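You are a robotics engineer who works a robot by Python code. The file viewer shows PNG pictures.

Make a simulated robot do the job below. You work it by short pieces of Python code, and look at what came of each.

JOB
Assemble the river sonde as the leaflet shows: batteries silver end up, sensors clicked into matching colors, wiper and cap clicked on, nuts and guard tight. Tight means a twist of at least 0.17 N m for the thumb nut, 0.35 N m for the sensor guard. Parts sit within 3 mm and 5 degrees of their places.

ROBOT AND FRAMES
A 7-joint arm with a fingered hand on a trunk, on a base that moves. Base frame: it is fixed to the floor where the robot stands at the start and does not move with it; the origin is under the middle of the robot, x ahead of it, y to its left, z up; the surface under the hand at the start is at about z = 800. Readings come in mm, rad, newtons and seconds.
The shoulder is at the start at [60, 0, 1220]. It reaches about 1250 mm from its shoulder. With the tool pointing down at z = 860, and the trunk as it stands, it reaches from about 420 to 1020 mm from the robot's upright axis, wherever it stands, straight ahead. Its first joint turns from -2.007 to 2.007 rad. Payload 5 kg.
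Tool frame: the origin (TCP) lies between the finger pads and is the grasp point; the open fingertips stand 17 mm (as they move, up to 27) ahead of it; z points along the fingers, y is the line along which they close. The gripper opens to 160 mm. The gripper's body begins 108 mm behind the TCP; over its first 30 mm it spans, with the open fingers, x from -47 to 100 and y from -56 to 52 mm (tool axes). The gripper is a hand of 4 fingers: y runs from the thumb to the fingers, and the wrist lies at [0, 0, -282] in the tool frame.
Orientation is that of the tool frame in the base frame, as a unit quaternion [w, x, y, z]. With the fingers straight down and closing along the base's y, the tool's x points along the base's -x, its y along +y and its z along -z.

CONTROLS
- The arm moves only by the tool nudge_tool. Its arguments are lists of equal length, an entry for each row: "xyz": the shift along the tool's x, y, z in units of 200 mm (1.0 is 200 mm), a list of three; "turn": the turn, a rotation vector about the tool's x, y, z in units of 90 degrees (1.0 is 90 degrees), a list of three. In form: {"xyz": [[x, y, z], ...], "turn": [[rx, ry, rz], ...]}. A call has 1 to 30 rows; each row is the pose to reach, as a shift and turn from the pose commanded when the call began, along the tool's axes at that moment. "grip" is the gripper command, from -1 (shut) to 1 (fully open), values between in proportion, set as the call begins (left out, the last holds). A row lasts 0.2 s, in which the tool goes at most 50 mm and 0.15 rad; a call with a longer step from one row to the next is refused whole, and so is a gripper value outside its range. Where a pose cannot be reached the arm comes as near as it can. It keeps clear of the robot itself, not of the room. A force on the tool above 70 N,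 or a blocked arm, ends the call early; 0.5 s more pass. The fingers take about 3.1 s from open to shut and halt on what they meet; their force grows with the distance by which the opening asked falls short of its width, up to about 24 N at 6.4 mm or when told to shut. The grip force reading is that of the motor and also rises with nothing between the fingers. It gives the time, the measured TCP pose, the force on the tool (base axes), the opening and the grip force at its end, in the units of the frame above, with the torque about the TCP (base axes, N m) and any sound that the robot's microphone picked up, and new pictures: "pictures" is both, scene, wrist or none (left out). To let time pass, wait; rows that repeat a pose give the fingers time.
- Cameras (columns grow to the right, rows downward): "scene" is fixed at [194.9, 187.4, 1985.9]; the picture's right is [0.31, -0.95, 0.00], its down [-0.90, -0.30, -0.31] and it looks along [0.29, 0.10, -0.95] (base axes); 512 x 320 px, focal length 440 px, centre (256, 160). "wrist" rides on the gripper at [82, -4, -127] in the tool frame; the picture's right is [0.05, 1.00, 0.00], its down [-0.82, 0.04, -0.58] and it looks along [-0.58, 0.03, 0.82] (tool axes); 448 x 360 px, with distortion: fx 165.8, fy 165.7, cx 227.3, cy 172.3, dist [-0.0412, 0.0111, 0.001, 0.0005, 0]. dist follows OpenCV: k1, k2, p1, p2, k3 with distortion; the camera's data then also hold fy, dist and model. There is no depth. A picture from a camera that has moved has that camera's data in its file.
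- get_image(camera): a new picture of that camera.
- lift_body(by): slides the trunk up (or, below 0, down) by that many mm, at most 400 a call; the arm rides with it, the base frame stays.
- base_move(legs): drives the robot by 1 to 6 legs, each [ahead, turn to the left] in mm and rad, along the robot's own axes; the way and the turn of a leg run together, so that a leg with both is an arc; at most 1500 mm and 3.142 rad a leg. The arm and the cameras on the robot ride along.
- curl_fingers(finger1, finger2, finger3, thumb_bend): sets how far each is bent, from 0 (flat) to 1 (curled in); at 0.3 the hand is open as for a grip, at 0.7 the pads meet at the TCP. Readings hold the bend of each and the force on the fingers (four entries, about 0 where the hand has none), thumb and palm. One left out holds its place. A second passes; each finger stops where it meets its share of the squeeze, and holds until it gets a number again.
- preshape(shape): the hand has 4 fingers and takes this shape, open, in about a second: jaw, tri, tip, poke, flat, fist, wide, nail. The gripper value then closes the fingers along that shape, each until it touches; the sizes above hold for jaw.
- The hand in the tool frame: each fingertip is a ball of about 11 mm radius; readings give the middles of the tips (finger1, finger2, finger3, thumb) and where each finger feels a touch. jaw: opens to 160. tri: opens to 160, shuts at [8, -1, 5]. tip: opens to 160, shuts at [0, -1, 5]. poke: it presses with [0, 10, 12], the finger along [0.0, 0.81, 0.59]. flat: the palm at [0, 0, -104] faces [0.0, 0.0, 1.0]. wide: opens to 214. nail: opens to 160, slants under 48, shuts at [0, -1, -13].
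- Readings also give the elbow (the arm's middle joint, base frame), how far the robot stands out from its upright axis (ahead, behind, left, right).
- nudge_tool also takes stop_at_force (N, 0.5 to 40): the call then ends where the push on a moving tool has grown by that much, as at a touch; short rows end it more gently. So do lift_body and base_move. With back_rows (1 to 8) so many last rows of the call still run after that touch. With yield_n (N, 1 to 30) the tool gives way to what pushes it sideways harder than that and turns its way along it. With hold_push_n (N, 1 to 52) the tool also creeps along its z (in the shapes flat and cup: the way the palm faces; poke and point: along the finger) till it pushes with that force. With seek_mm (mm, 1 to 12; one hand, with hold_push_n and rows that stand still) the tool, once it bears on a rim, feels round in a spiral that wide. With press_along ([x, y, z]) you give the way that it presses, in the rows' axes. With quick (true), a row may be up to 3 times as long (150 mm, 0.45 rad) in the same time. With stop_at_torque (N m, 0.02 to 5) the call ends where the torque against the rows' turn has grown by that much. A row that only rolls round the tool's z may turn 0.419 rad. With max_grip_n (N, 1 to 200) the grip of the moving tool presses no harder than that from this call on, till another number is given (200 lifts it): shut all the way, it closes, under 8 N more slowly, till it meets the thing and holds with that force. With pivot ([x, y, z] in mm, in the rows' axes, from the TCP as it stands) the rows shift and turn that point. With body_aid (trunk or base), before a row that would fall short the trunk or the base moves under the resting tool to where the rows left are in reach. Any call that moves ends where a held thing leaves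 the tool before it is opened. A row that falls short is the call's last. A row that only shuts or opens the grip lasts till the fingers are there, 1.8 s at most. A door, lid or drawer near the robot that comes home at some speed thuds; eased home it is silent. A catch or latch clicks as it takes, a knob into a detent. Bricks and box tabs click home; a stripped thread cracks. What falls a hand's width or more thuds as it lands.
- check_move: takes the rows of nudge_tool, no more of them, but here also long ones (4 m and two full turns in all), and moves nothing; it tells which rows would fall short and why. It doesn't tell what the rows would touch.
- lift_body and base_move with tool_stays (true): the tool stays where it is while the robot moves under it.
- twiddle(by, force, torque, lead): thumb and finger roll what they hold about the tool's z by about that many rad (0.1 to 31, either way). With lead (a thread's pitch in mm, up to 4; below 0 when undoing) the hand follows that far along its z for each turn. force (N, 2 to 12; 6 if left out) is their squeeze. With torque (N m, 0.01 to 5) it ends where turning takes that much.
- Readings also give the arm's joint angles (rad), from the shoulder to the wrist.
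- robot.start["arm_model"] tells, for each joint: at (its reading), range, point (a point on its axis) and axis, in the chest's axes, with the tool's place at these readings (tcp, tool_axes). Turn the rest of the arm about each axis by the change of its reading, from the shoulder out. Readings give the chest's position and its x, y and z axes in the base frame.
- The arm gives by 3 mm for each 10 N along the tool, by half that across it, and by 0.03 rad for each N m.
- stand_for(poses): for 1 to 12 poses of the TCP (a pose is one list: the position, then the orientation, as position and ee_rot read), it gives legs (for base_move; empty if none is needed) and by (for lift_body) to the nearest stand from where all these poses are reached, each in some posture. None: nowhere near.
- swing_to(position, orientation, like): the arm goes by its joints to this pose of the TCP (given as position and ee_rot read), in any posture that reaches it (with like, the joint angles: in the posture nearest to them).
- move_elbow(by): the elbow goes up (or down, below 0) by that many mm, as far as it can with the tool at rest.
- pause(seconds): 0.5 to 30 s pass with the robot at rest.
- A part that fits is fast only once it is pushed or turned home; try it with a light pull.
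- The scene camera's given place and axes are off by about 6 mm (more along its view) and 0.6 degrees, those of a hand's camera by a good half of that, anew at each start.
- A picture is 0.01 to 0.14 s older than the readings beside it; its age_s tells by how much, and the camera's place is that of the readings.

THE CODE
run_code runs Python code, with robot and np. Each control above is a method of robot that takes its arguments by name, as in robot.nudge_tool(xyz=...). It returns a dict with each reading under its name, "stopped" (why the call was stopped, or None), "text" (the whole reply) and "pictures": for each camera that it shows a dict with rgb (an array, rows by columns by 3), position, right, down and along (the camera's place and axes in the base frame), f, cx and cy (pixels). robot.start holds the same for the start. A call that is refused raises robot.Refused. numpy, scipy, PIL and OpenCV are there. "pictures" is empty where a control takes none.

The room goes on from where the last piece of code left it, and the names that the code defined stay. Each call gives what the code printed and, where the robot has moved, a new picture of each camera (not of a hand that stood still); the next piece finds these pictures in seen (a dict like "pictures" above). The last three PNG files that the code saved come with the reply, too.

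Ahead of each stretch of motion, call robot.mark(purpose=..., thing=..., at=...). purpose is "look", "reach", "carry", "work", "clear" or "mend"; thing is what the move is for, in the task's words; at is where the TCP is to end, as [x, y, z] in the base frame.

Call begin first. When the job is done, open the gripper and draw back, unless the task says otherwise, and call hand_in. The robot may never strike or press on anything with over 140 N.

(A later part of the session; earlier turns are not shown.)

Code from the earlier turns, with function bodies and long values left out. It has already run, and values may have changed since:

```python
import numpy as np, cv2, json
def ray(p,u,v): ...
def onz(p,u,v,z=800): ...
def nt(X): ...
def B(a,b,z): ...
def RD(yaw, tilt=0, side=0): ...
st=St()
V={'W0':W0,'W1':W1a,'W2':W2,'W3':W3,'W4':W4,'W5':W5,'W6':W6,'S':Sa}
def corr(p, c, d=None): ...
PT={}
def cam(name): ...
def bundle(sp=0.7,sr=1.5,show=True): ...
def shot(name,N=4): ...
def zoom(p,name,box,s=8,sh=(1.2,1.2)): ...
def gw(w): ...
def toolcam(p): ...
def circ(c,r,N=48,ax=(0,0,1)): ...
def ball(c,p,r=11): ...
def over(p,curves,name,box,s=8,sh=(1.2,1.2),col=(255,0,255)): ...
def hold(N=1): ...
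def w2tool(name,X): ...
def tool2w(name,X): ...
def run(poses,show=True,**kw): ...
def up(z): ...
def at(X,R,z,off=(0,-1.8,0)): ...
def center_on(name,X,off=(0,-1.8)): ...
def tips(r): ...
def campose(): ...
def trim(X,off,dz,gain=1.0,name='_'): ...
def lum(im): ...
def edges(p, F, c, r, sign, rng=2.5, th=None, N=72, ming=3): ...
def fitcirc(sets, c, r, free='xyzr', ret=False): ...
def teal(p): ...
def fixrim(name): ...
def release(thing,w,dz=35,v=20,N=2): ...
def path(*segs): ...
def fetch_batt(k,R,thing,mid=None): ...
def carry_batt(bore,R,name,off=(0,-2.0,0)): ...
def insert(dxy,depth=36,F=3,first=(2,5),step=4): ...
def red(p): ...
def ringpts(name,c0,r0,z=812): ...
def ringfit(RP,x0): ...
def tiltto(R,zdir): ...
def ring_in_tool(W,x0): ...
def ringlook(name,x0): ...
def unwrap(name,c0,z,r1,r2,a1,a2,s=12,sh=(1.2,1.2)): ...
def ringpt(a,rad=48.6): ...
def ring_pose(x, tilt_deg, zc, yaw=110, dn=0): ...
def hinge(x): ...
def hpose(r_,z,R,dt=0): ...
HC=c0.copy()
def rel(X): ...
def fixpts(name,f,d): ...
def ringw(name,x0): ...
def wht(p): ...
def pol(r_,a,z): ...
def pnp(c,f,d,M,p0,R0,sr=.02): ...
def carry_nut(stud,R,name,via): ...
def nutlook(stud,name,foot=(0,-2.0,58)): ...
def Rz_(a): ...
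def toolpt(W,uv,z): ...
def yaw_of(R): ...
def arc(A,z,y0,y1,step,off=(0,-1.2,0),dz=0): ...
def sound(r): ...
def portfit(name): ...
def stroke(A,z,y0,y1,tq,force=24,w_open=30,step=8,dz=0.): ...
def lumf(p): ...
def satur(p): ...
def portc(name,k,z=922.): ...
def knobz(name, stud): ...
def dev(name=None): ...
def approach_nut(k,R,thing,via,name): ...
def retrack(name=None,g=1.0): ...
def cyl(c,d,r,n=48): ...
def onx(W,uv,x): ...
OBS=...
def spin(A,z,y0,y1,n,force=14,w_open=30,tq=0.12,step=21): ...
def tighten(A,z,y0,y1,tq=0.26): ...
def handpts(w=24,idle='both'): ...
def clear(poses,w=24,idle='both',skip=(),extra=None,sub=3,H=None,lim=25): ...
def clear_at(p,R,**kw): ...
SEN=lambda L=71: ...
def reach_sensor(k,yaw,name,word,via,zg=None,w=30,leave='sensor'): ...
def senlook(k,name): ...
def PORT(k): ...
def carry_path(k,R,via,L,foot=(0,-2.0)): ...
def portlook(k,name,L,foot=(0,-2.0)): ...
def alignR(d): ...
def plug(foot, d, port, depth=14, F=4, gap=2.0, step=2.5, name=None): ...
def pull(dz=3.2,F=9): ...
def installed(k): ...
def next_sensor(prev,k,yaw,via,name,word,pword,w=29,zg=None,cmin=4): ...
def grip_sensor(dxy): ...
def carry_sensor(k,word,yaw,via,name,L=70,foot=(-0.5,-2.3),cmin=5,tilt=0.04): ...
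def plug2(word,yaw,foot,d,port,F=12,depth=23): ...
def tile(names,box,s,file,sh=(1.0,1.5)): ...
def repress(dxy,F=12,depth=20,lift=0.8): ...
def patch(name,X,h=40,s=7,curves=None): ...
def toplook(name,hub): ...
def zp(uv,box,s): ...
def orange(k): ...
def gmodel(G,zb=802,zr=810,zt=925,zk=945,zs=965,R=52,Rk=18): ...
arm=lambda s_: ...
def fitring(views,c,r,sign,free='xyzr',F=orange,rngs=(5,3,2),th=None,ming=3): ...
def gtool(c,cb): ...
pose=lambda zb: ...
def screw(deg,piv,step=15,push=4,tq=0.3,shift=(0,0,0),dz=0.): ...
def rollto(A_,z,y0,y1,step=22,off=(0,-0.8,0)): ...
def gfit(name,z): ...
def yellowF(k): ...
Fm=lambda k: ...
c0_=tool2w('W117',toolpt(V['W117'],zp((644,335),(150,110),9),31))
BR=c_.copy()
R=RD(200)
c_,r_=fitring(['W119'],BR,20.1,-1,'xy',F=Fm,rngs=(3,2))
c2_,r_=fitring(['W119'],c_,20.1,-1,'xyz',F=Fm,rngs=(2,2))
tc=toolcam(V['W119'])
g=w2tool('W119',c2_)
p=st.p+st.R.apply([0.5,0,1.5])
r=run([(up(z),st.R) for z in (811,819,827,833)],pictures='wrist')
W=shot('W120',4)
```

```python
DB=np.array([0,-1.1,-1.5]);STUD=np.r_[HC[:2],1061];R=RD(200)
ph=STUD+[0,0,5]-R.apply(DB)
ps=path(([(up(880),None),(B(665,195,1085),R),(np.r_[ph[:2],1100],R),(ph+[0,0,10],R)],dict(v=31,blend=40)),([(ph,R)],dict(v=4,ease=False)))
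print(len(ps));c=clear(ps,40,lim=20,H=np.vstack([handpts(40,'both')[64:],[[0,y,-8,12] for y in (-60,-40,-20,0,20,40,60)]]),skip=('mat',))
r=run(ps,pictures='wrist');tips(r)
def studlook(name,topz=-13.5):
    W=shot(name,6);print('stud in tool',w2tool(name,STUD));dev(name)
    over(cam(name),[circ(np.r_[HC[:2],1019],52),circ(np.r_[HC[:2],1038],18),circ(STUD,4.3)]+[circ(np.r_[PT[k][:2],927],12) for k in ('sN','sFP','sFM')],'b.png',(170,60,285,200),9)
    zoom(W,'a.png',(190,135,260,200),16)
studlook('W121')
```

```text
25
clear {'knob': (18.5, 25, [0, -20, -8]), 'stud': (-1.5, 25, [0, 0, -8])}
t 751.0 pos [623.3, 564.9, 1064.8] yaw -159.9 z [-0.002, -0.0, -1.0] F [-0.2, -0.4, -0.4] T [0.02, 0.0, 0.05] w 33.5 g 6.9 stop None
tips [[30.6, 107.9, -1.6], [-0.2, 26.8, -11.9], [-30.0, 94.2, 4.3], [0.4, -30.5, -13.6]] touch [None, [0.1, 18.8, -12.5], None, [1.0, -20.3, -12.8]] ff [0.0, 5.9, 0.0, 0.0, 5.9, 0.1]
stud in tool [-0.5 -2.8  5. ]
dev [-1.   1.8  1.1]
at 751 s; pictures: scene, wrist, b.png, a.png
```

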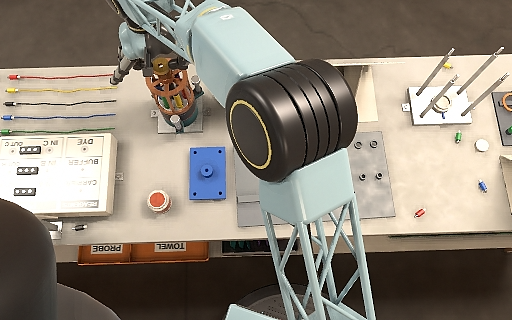

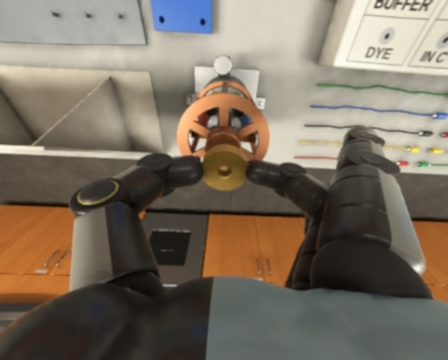

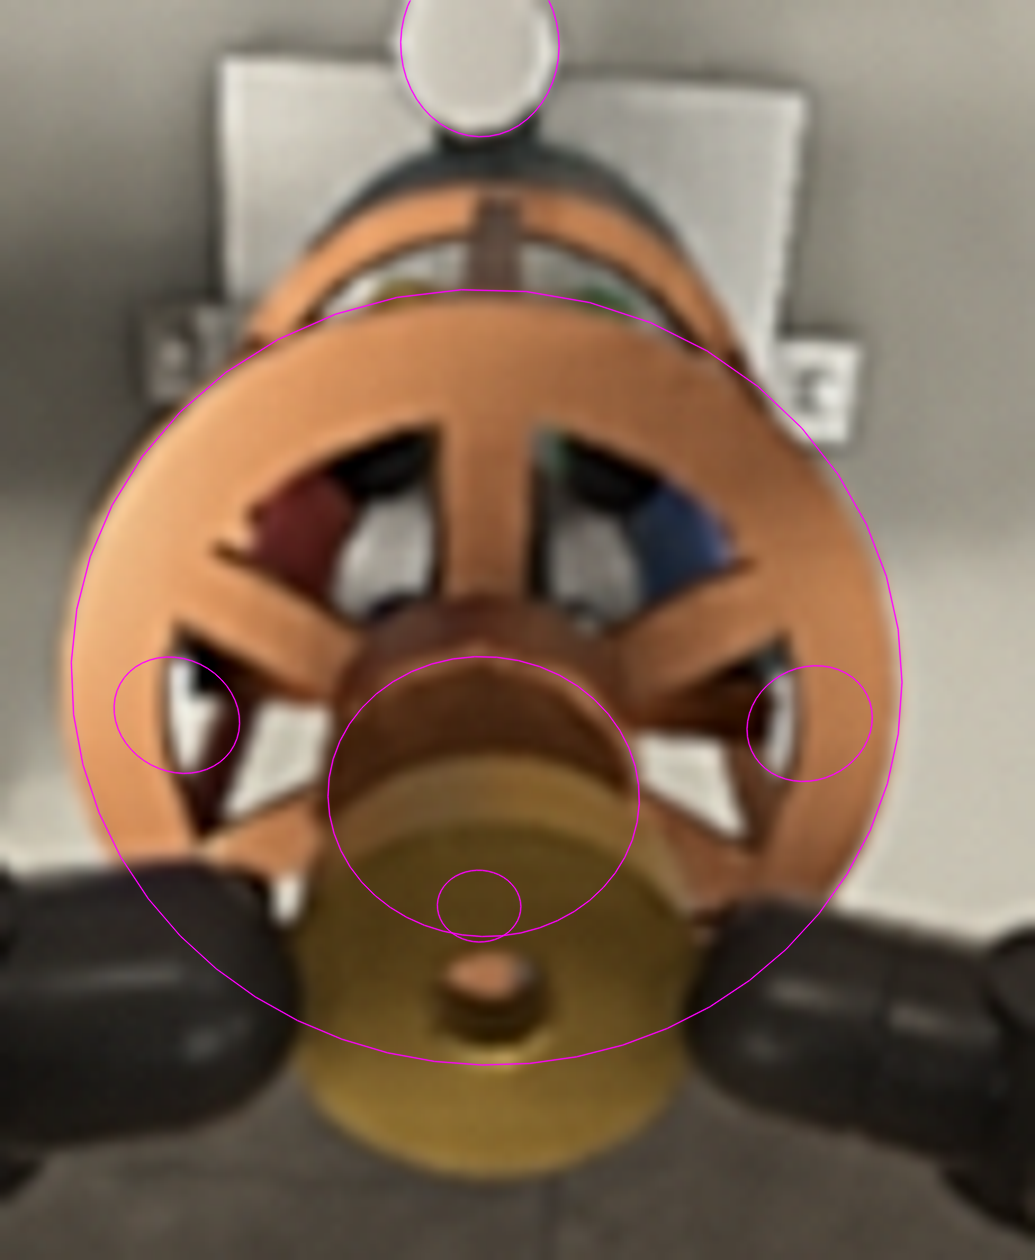

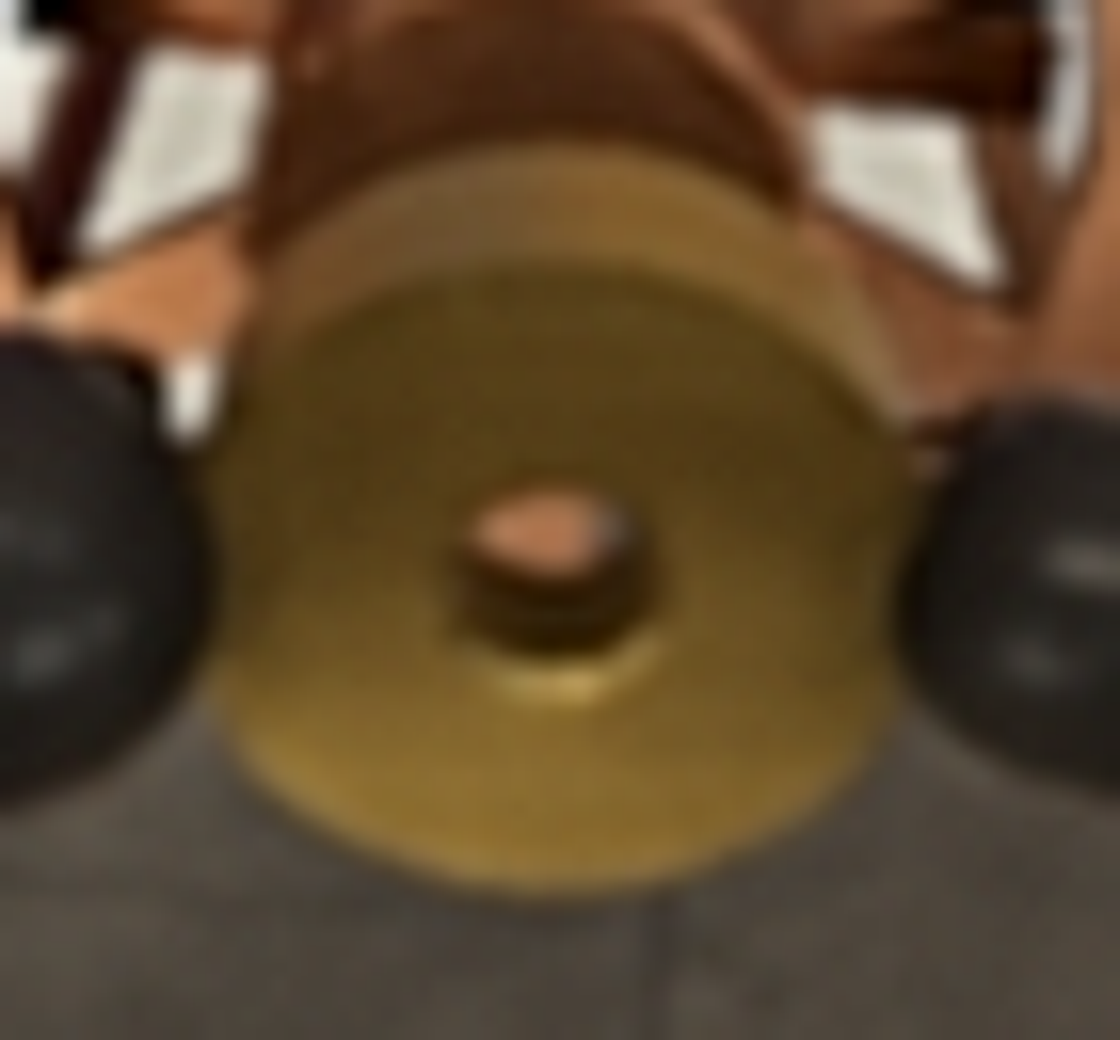

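```python
def ringtool(name,th=None):
    c=np.r_[HC[:2],1020]
    for rg in (4,2.5,2):
        E=edges(cam(name),orange(name),c,51.7,-1,rng=rg,th=th,ming=2.5);c,r_,e,N=fitcirc([(cam(name),E)],c,51.7,'xyz')
    return c,e,N
for k,uv in (('W112',zp((566,843),(170,60),10)),('W106',zp((500,1168),(160,50),8)),('W111',zp((455,1003),(160,50),7))):
    c,e,N=ringtool(k);o,d_=ray(cam(k),*uv)
    hs=np.linspace(30,55,251);D=[np.linalg.norm((o+d_*((c[2]+h-o[2])/d_[2]))[:2]-c[:2]) for h in hs];i=np.argmin(D)
    print(k,nt(c).round(1),round(e,2),N,'h',hs[i],'res',round(D[i],2))
c,e,N=ringtool('W121',th=np.arange(180-115,180+116,3));print(nt(c),e,N,w2tool('W121',c),w2tool('W121',c+[0,0,41]))
Fb=lambda k:V[k]['rgb'].astype(float)[...,0]-V[k]['rgb'].astype(float)[...,2]
print(toolpt(V['W121'],zp((555,575),(190,135),16),-13.5))
tc=toolcam(V['W121']);over(tc,[circ([0,-1.1,-13.5],20.1),circ([0,-1.1,-13.5],5.2),circ([0,-1.1,-1.5],20.1),circ([0,-1.1,-1.5],5.2)],'a.png',(190,135,260,200),16)
over(cam('W121'),[circ(c,51.7),circ(c+[0,0,18],18),circ(c+[0,0,41],4.3)],'b.png',(170,80,285,200),9)
```

```text
W112 [ 777.7  310.4 1021.4] 0.31 50 h 40.3 res 1.55
W106 [ 781.2  309.  1022.5] 0.27 72 h 37.1 res 0.62
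W111 [ 778.8  312.4 1024. ] 0.61 54 h 35.6 res 0.25
[ 778.9  309.8 1020.7] 0.26189420266736363 77 [-0.1 -4.2 45.3] [ 0.1 -4.2  4.3]
[  0.8  -1.3 -13.5]
at 751 s; pictures: a.png, b.png
```

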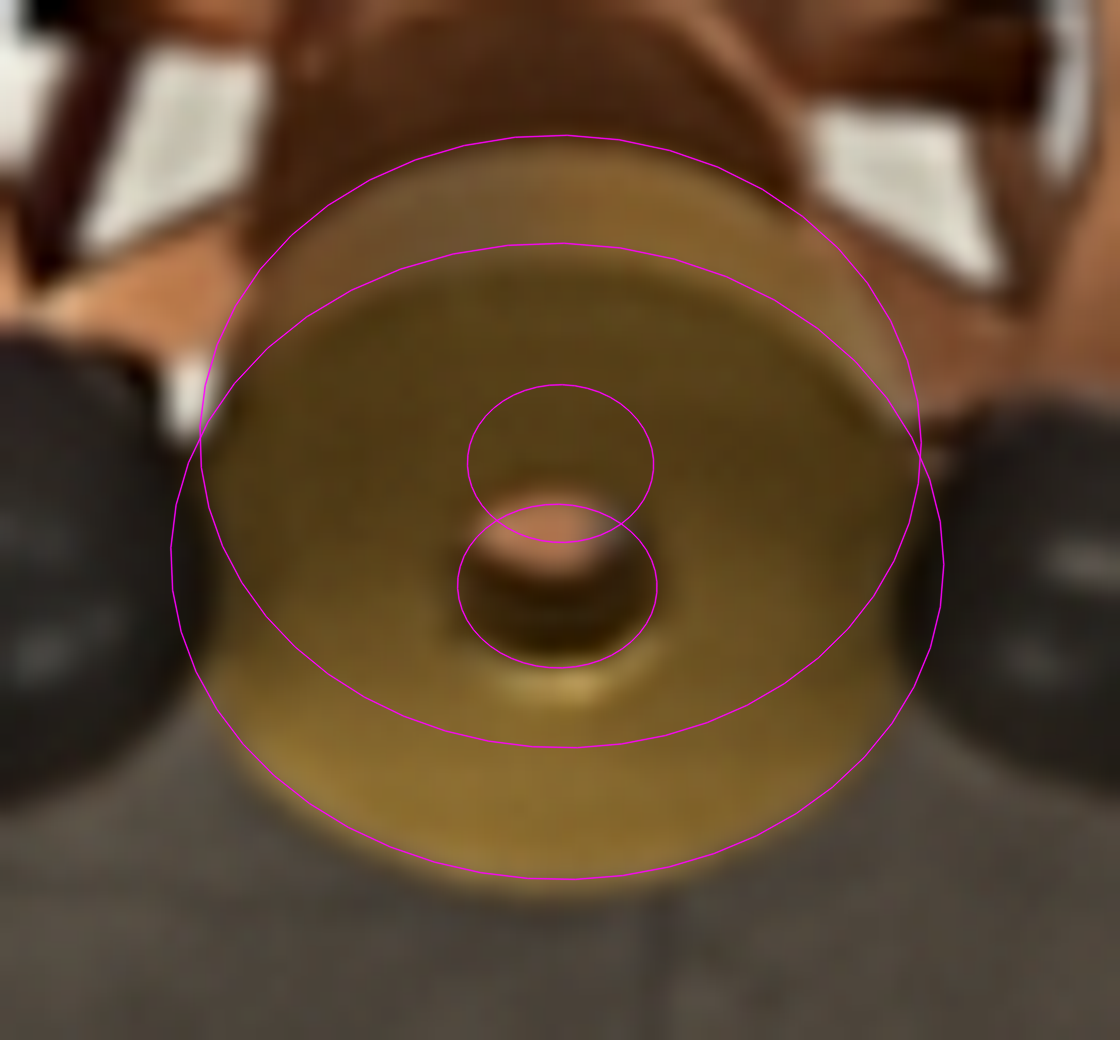

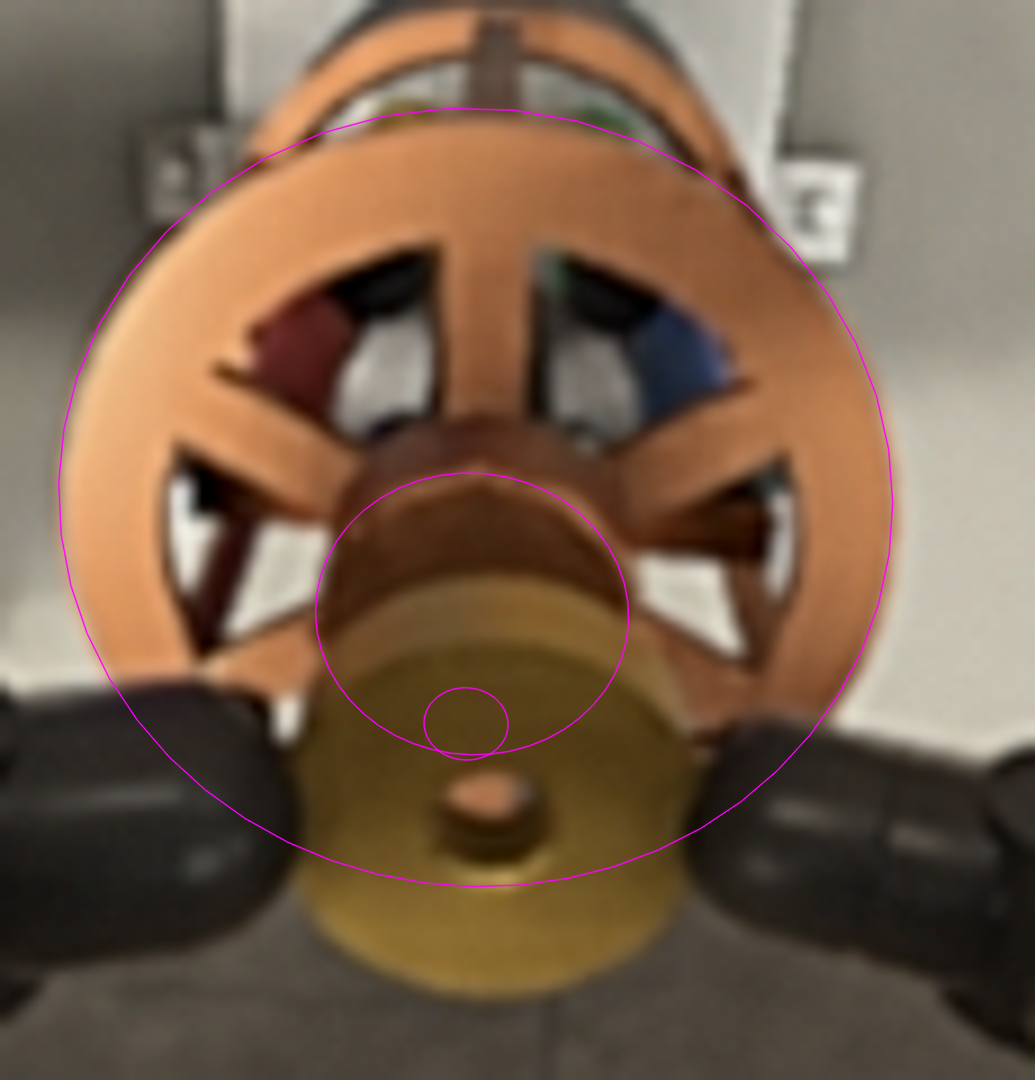

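```python
p=st.p+st.R.apply([0.1,-2.1,0])
r=run([(p,st.R)]+[(p-[0,0,z],st.R) for z in (2,4,6,8,10,13,17,21,24,26,28,30,32,34)],stop_at_force=3,pictures='wrist');tips(r);print(sound(r))
studlook('W122')
```

```text
t 754.4 pos [625.3, 562.3, 1036.1] yaw -159.9 z [-0.002, -0.0, -1.0] F [-0.2, 0.1, -0.1] T [0.0, 0.02, -0.03] w 34.1 g 6.9 stop stopped in row 15: the force on the tool changed by as much as was asked; the commanded pose now lies on the row's line, as far along as the tool got
tips [[30.6, 107.9, -1.6], [-0.2, 26.8, -11.9], [-30.0, 94.2, 4.3], [0.4, -30.5, -13.6]] touch [None, [0.4, 18.7, -12.0], None, [1.4, -20.1, -13.0]] ff [0.0, 6.5, 0.0, 0.1, 6.6, 0.0]
[]
stud in tool [  1.1   0.9 -25.3]
dev [ 0.9  0.9 -0.2]
at 754 s; pictures: scene, wrist, b.png, a.png
```

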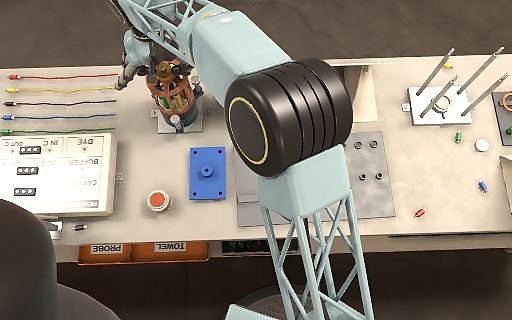

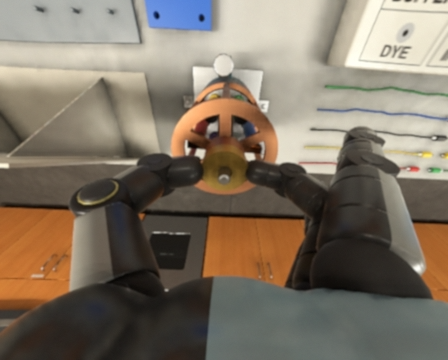

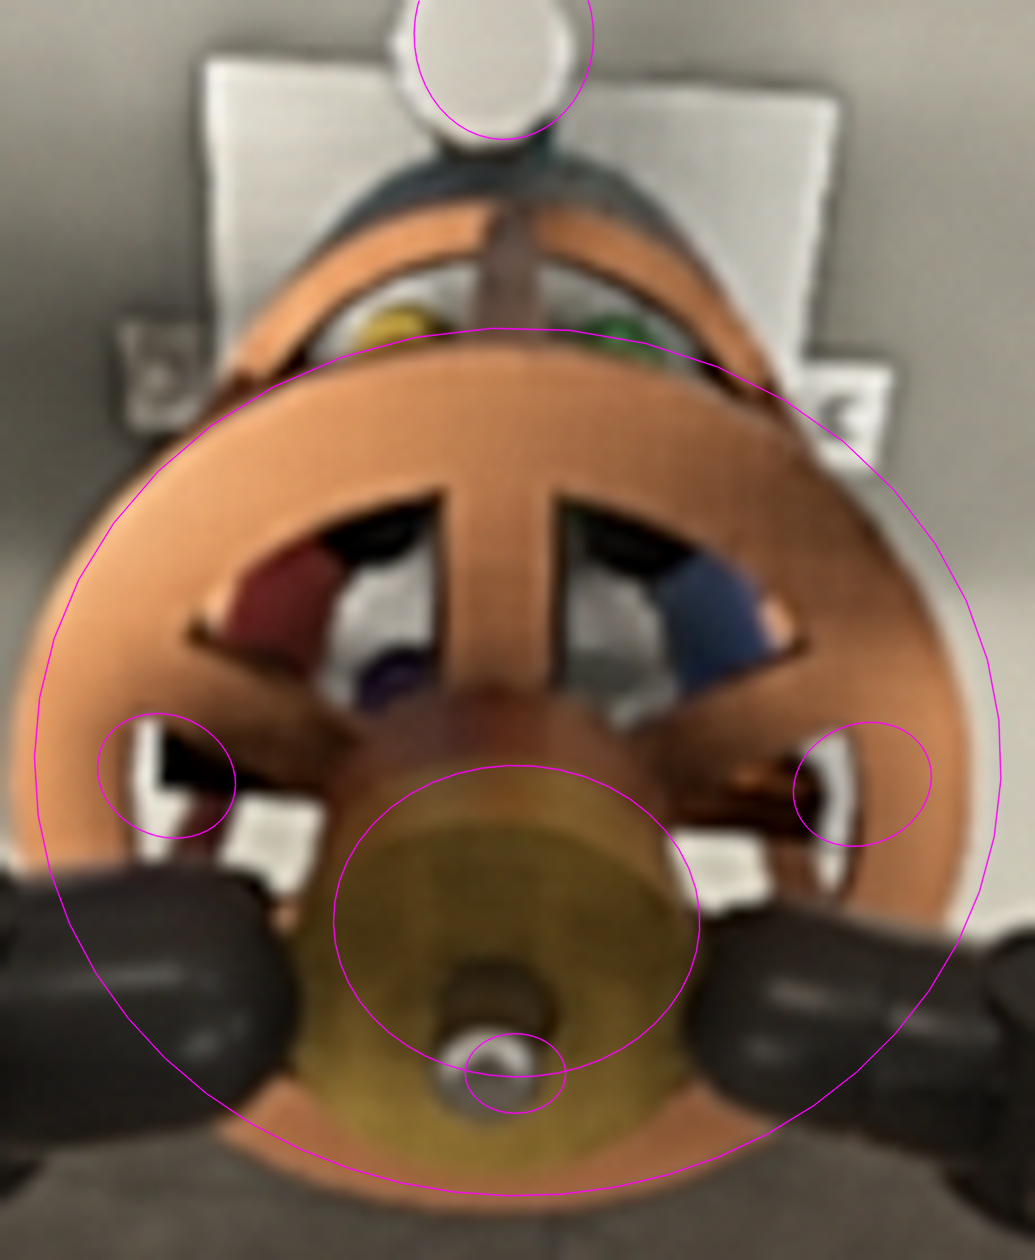

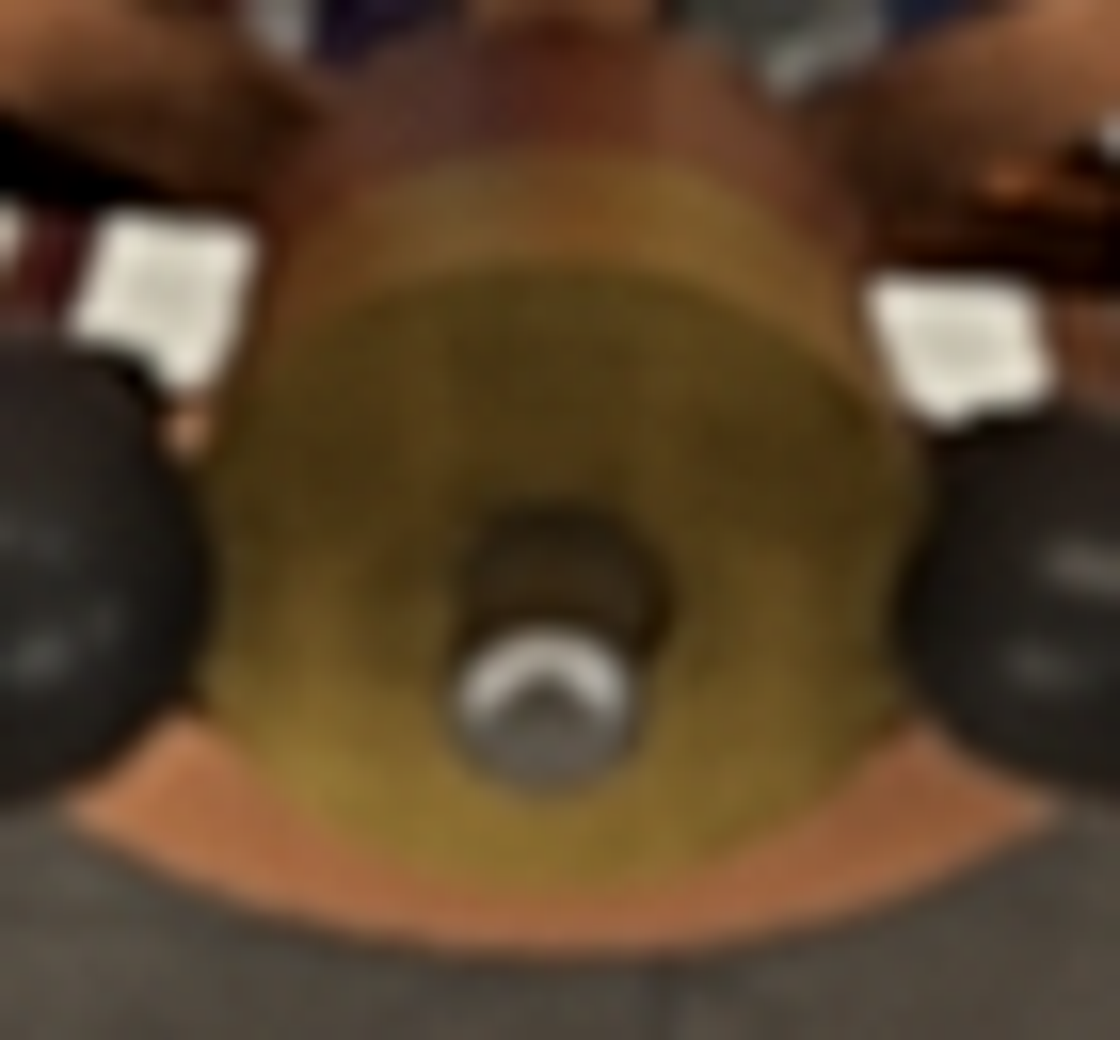

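```python
for uv in ((308,40),(331,53)): print(nt(onz(cam('W92'),*uv,816)) if True else None)
for k in ('W63','W71'): print(k)
cp=PT['cap'];R=RD(148)
pts=[cp[:3]*[1,1,0]+R.apply([x,y,0])+[0,0,815] for x,y in ((14,-66),(-14,-66),(-14,-10),(-11,60),(11,60),(14,-10),(14,-66))]
idle=[circ(cp*[1,1,0]+R.apply([x,y,0])+[0,0,815],9.5) for x in (30,-30) for y in (108,125)]
over(cam('W71'),[np.array(pts)]+idle,'a.png',(100,0,400,180),4)
```

```text
[505.1  23.4 816. ]
[524.   25.8 816. ]
W63
W71
at 754 s; pictures: a.png
```

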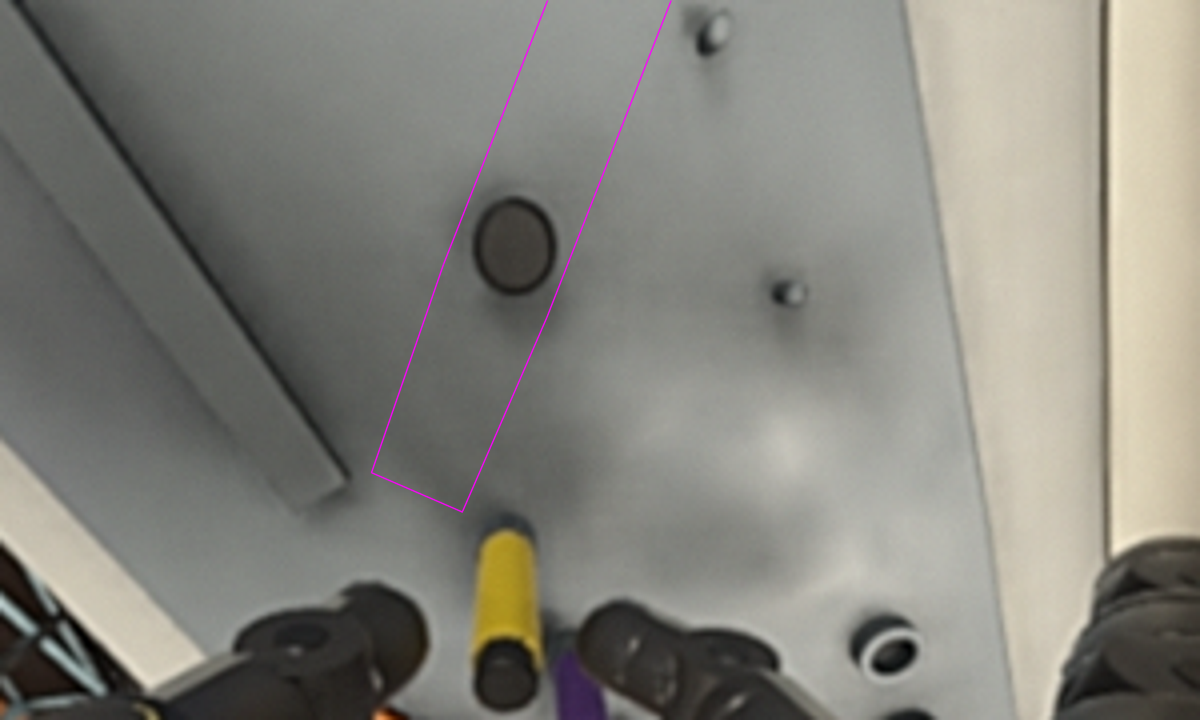

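```python
OBS['knob']=(HC[:2],21,1050)
RC=RD(148);pg=at(PT['cap'],RC,809,(0,-1.0,0))
robot.mark(purpose='clear',thing='brass weight',at=up(1095).tolist())
r=run(hold(2)+[(up(z),st.R) for z in (1043,1058)],grip=gw(47),show=False)
ps=path(([(up(1098),None),(B(650,190,1085),RD(170)),(pg+[0,0,80],RC),(pg+[0,0,32],RC)],dict(v=38,blend=30)),([(pg+[0,0,24],RC)],dict(v=5,ease=False)))
print(len(ps));c=clear(ps,30,lim=20,H=np.vstack([handpts(40,'up')[48:],[[0,y,-12,12] for y in (-60,-40,-26,26,40,60)]]),skip=('mat',));assert c>3
robot.mark(purpose='reach',thing='cap',at=pg.tolist())
r=run(ps,grip=gw(29),pictures='wrist');tips(r)
W=shot('W123',6);print(w2tool('W123',PT['cap']));dev('W123')
over(cam('W123'),[circ(PT['cap'],9.5),circ(np.r_[PT['cap'][:2],808],9.5)],'b.png',(195,130,255,190),18,sh=(1.0,1.5))
```

```text
17
clear {'knob': (15.0, 1, [0, 26, -12]), 'stud': (13.2, 1, [0, 26, -12])}
t 760.3 pos [537.3, 254.9, 832.6] yaw 148.1 z [0.002, 0.001, -1.0] F [-0.1, 0.0, -0.2] T [0.0, -0.01, 0.02] w 29.4 g 0.0 stop None
tips [[29.8, 121.8, -13.6], [0.2, 24.8, -11.9], [-30.2, 124.3, -14.0], [0.0, -27.4, -14.1]] touch None ff [0.1, 0.0, 0.0, 0.1, 0.1, 0.0]
[ 0.1 -0.7 10. ]
dev [-0.3 -0.2 -0.2]
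at 760 s; pictures: scene, wrist, b.png
```

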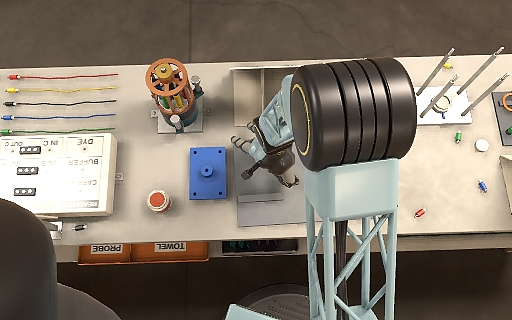

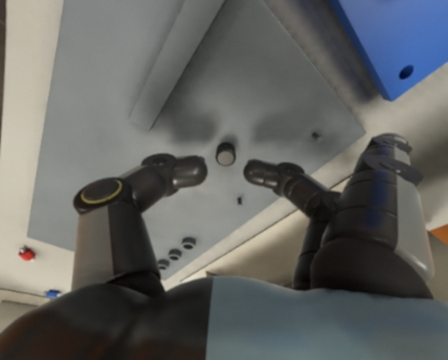

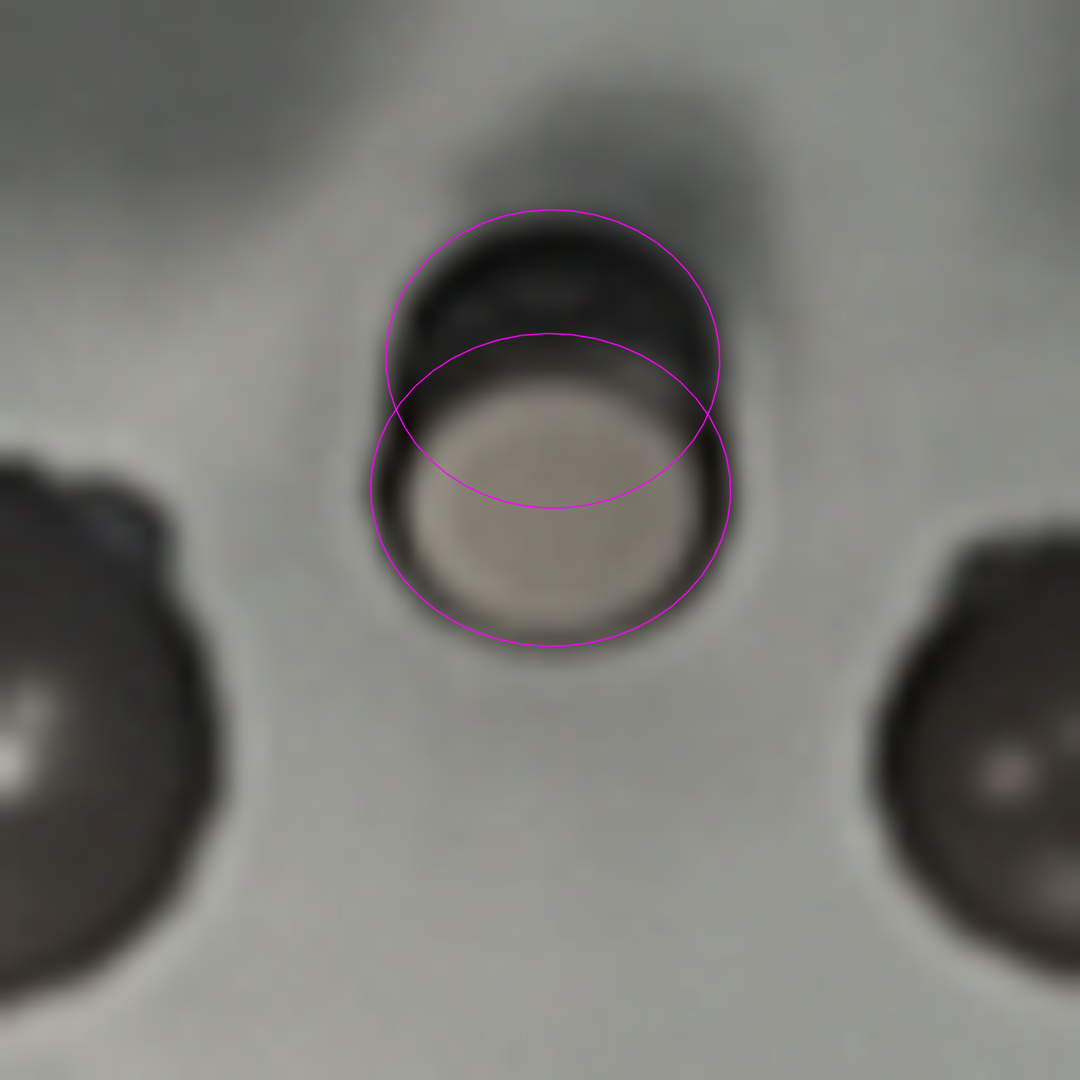

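```python
p=st.p+st.R.apply([-0.3,0.3,0]);R=st.R
r=run([(np.r_[p[:2],z],R) for z in (827,821,816,812,810,808,806,804)],stop_at_force=3);tips(r)
r=run(hold(3),grip=-1,max_grip_n=7);tips(r)
if min(r['finger forces'][1],r['finger forces'][4])<3: r=run(hold(1),grip=-1);tips(r)
W=shot('W124',4)
robot.mark(purpose='carry',thing='cap',at=np.r_[HC[:2],1049].tolist())
r=run([(up(z),st.R) for z in (811,819,827,833)],pictures='wrist');tips(r)
W=shot('W125',4);tile(['W124','W125'],(200,145,250,195),15,'c.png')
```

```text
t 762.8 pos [538.2, 258.1, 806.3] yaw 148.1 z [0.002, 0.001, -1.0] F [0.3, -1.1, 1.0] T [0.01, 0.03, 0.0] w 29.6 g 0.0 stop stopped in row 8: the force on the tool changed by as much as was asked; the commanded pose now lies on the row's line, as far along as the tool got
tips [[29.8, 121.8, -13.6], [0.2, 24.8, -11.9], [-30.2, 124.3, -14.0], [0.0, -27.4, -14.1]] touch [None, [0.2, 18.5, -0.8], None, [-0.1, -26.5, -2.1]] ff [0.0, 0.6, 0.0, 0.0, 0.4, 0.0]
t 763.9 pos [538.2, 258.2, 806.3] yaw 148.1 z [0.002, 0.001, -1.0] F [0.2, 0.0, 1.5] T [0.08, -0.02, -0.01] w 17.2 g 6.9 stop None
tips [[30.2, 119.7, -10.9], [0.8, 17.0, -12.2], [-29.8, 123.7, -13.4], [0.2, -21.7, -14.0]] touch [[29.9, 120.1, -1.4], [-0.6, 7.6, -12.4], None, [-0.4, -11.9, -14.4]] ff [0.9, 2.3, 0.1, 0.1, 2.2, 0.0]
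t 764.6 pos [539.1, 258.7, 808.4] yaw 148.0 z [0.008, 0.021, -1.0] F [1.2, 3.0, 5.7] T [0.62, -0.21, -0.01] w 15.2 g 7.3 stop None
tips [[29.8, 113.6, -4.8], [0.8, 17.0, -12.2], [-29.9, 106.8, -1.0], [-0.6, -20.9, -13.6]] touch [[30.1, 113.0, 3.1], [-1.0, 9.1, -13.1], None, [-1.1, -11.8, -14.5]] ff [5.5, 5.4, 0.1, 0.0, 5.3, 0.0]
t 765.8 pos [539.9, 257.0, 832.7] yaw 148.1 z [0.0, 0.0, -1.0] F [0.8, -0.1, -0.3] T [0.02, 0.01, -0.03] w 15.1 g 7.2 stop None
tips [[30.2, 102.4, 2.2], [0.8, 17.0, -12.2], [-29.9, 94.7, 4.3], [-0.4, -21.5, -14.1]] touch [None, [-1.1, 9.1, -11.9], None, [-0.5, -11.2, -13.8]] ff [0.0, 5.8, 0.0, 0.0, 5.8, 0.1]
at 766 s; pictures: scene, wrist, c.png
```

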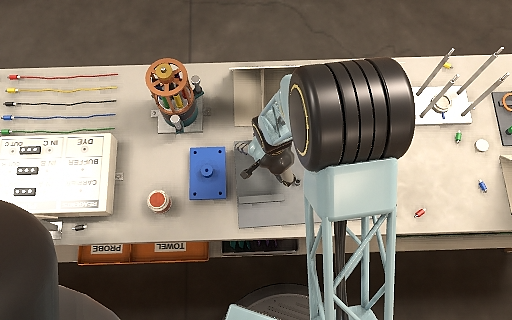

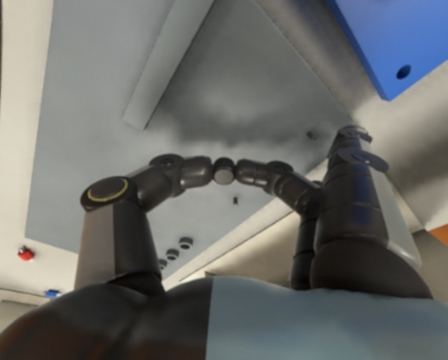

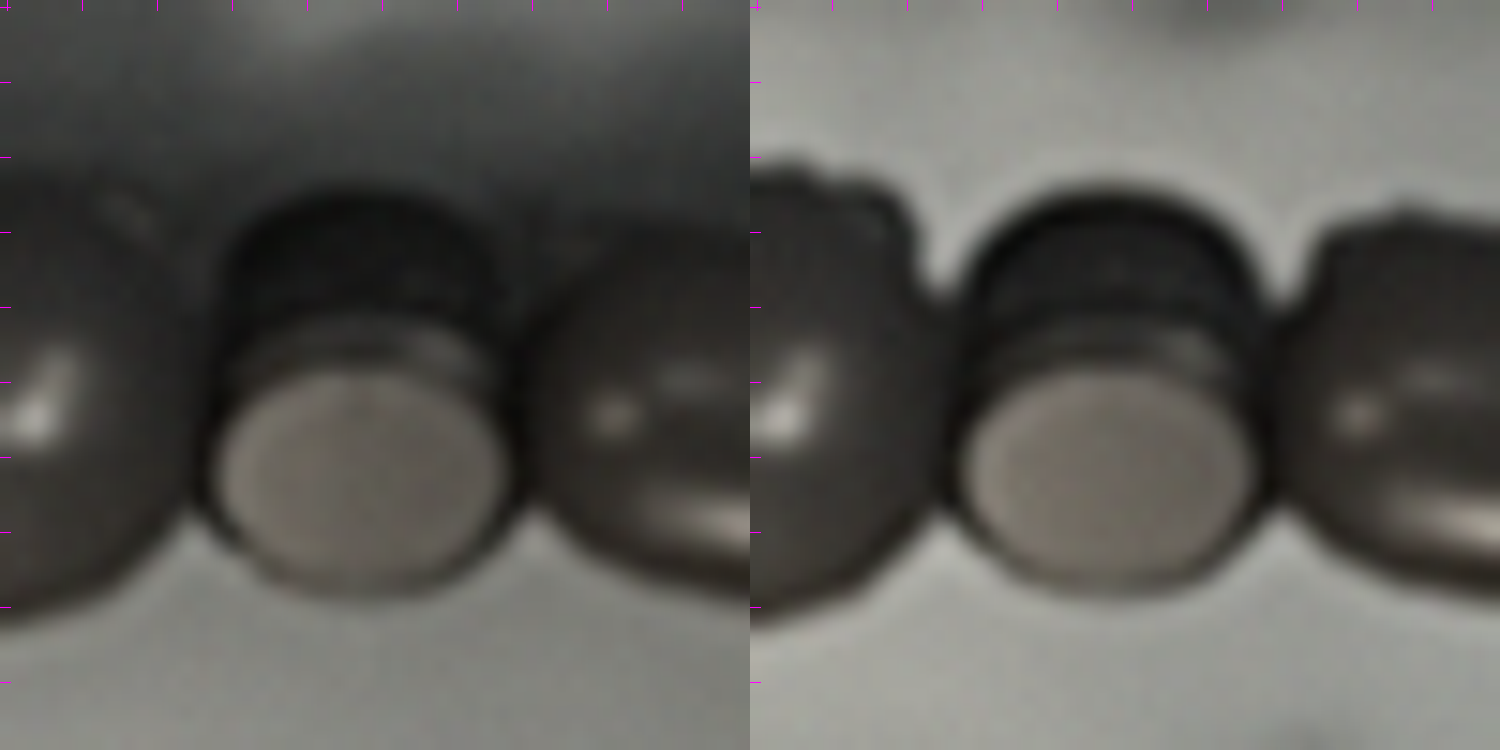

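```python
W=V['W125'];tc=toolcam(W)
print(toolpt(W,(223.5,176.4),-18))
CB=np.array([-1.0,-1.9,-1.7]);R=RD(160);STUD=np.r_[HC[:2],1060.5]
ph=STUD+[0,0,23]-R.apply(CB)
ps=path(([(up(885),None),(B(640,190,1090),R),(np.r_[ph[:2],1112],R),(ph+[0,0,8],R)],dict(v=36,blend=35)),([(ph,R)],dict(v=4,ease=False)))
print(len(ps));c=clear(ps,20,lim=20,H=np.vstack([handpts(20,'both')[48:],[[0,y,-12,12] for y in (-60,-40,-26,0,26,40,60)]]),skip=('mat',));assert c>8
r=run(ps,pictures='wrist');tips(r)
def caplook(name):
    W=shot(name,8);print('stud in tool',w2tool(name,STUD));dev(name)
    over(cam(name),[circ(np.r_[HC[:2],1049.5],20.1),circ(STUD,4.5),circ(STUD-[0,0,11],4.5)],'b.png',(195,120,255,190),16)
    over(toolcam(W),[circ(CB,9.3),circ(CB-[0,0,16.3],8)],'a.png',(195,120,255,190),16)
caplook('W126')
```

```text
[ -2.   -1.6 -18. ]
18
clear {'stud': (19.8, 18, [0, 0, -12])}
t 769.8 pos [625.7, 566.3, 1080.3] yaw 160.3 z [0.0, 0.0, -1.0] F [0.7, 0.0, 0.1] T [-0.01, 0.01, 0.0] w 15.0 g 7.0 stop None
tips [[30.2, 102.4, 2.2], [0.8, 17.0, -12.2], [-29.9, 94.7, 4.3], [-0.4, -21.5, -14.1]] touch [None, [-0.7, 7.8, -11.8], None, [-1.4, -11.4, -13.5]] ff [0.0, 5.6, 0.0, 0.1, 5.6, 0.0]
stud in tool [-2.2 -4.2 19.5]
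dev [ 0.2  2.6 -1.7]
at 770 s; pictures: scene, wrist, b.png, a.png
```

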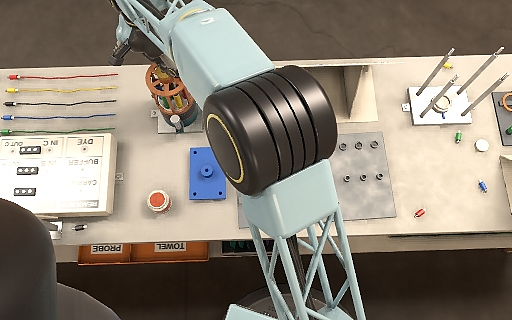

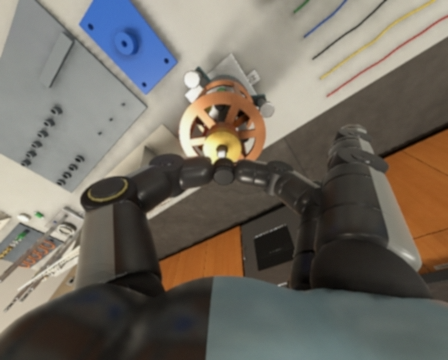

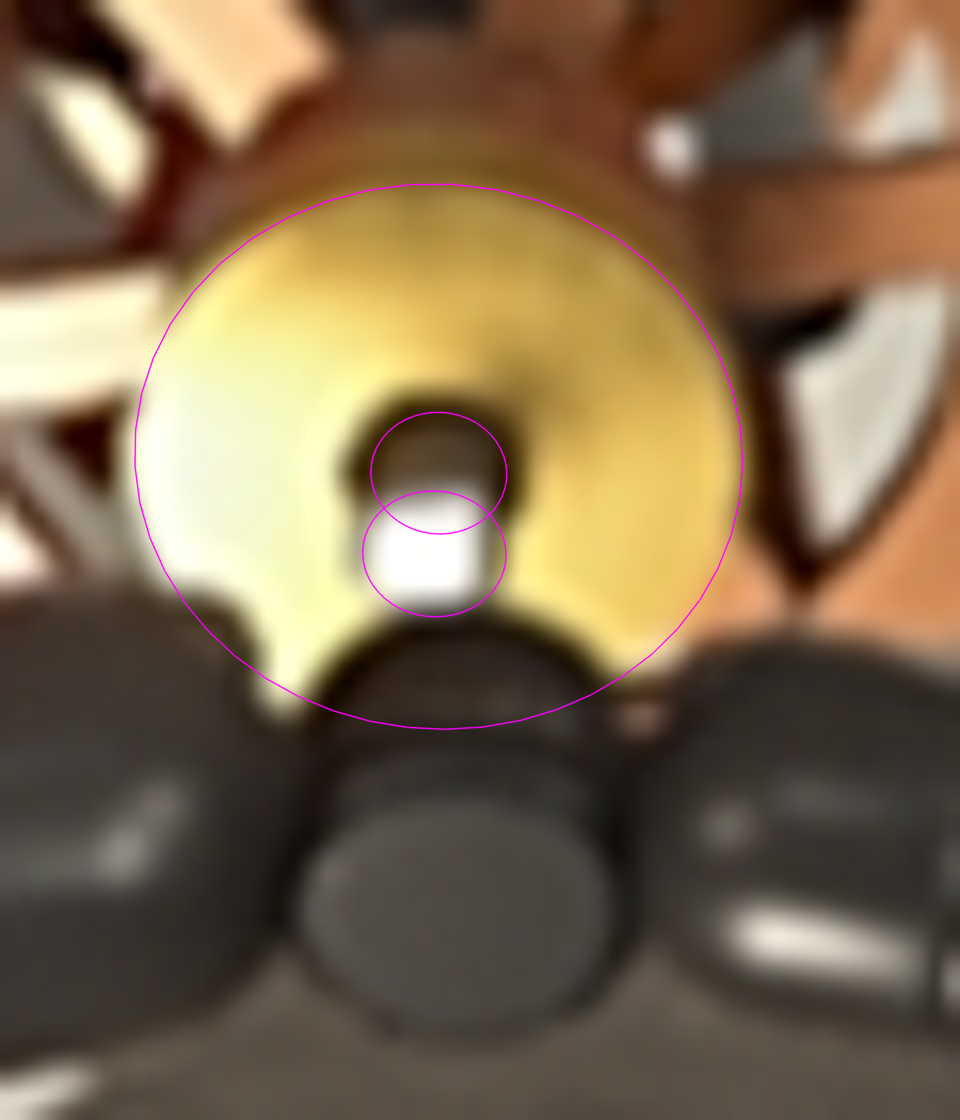

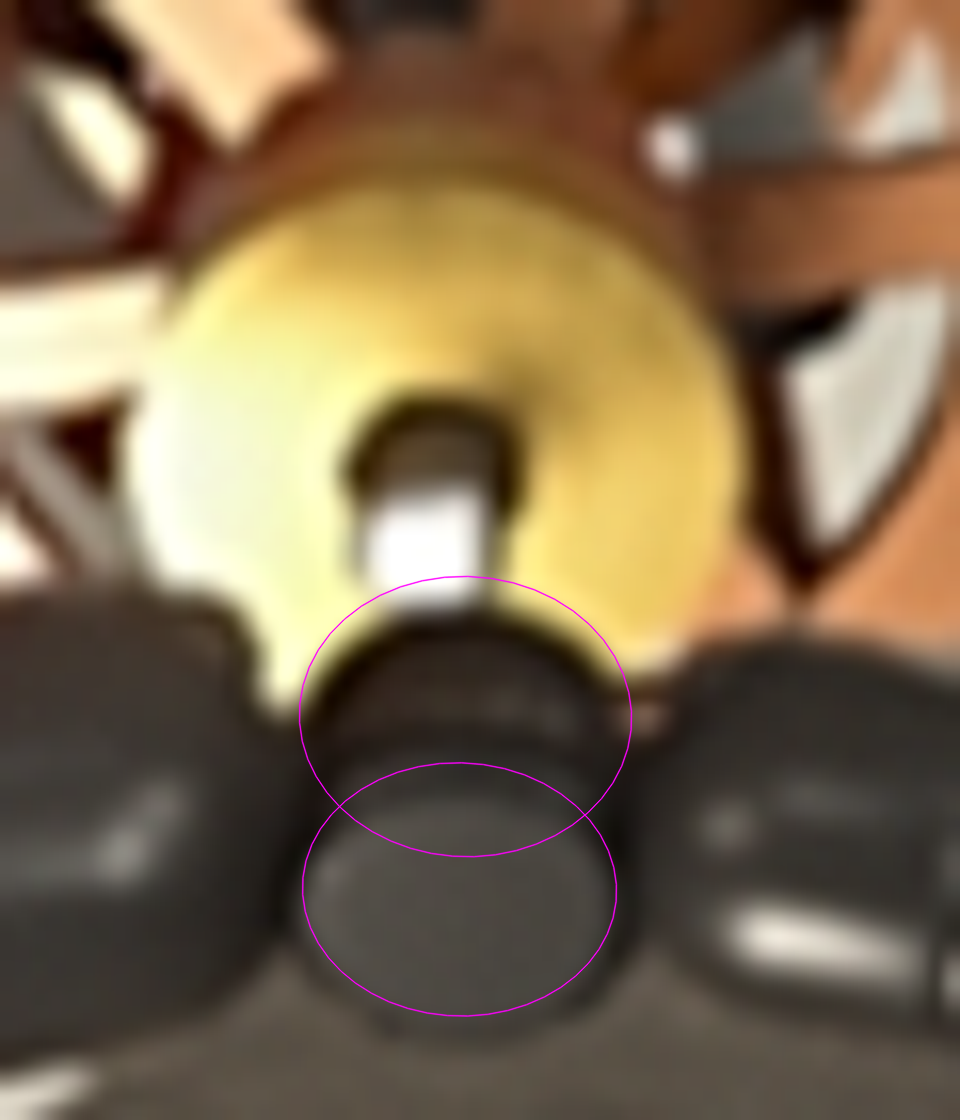

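```python
CB=np.array([-2.3,-2.0,-2.2])
p=st.p+st.R.apply([0.2,-2.5,0])
r=run([(p-[0,0,z],st.R) for z in (4,11,16,18.5)],pictures='wrist');tips(r)
caplook('W127')
```

```text
t 770.9 pos [622.0, 563.6, 1063.8] yaw 160.3 z [0.0, 0.002, -1.0] F [0.3, -0.6, 0.1] T [-0.02, 0.0, -0.01] w 15.0 g 7.1 stop None
tips [[30.2, 102.4, 2.2], [0.8, 17.0, -12.2], [-29.9, 94.7, 4.3], [-0.4, -21.5, -14.1]] touch [None, [-0.6, 7.9, -12.4], None, [-2.4, -11.1, -13.8]] ff [0.1, 5.7, 0.1, 0.0, 5.5, 0.0]
stud in tool [-2.9 -0.5  2.7]
dev [-1.2  1.8  0.1]
at 771 s; pictures: scene, wrist, b.png, a.png
```

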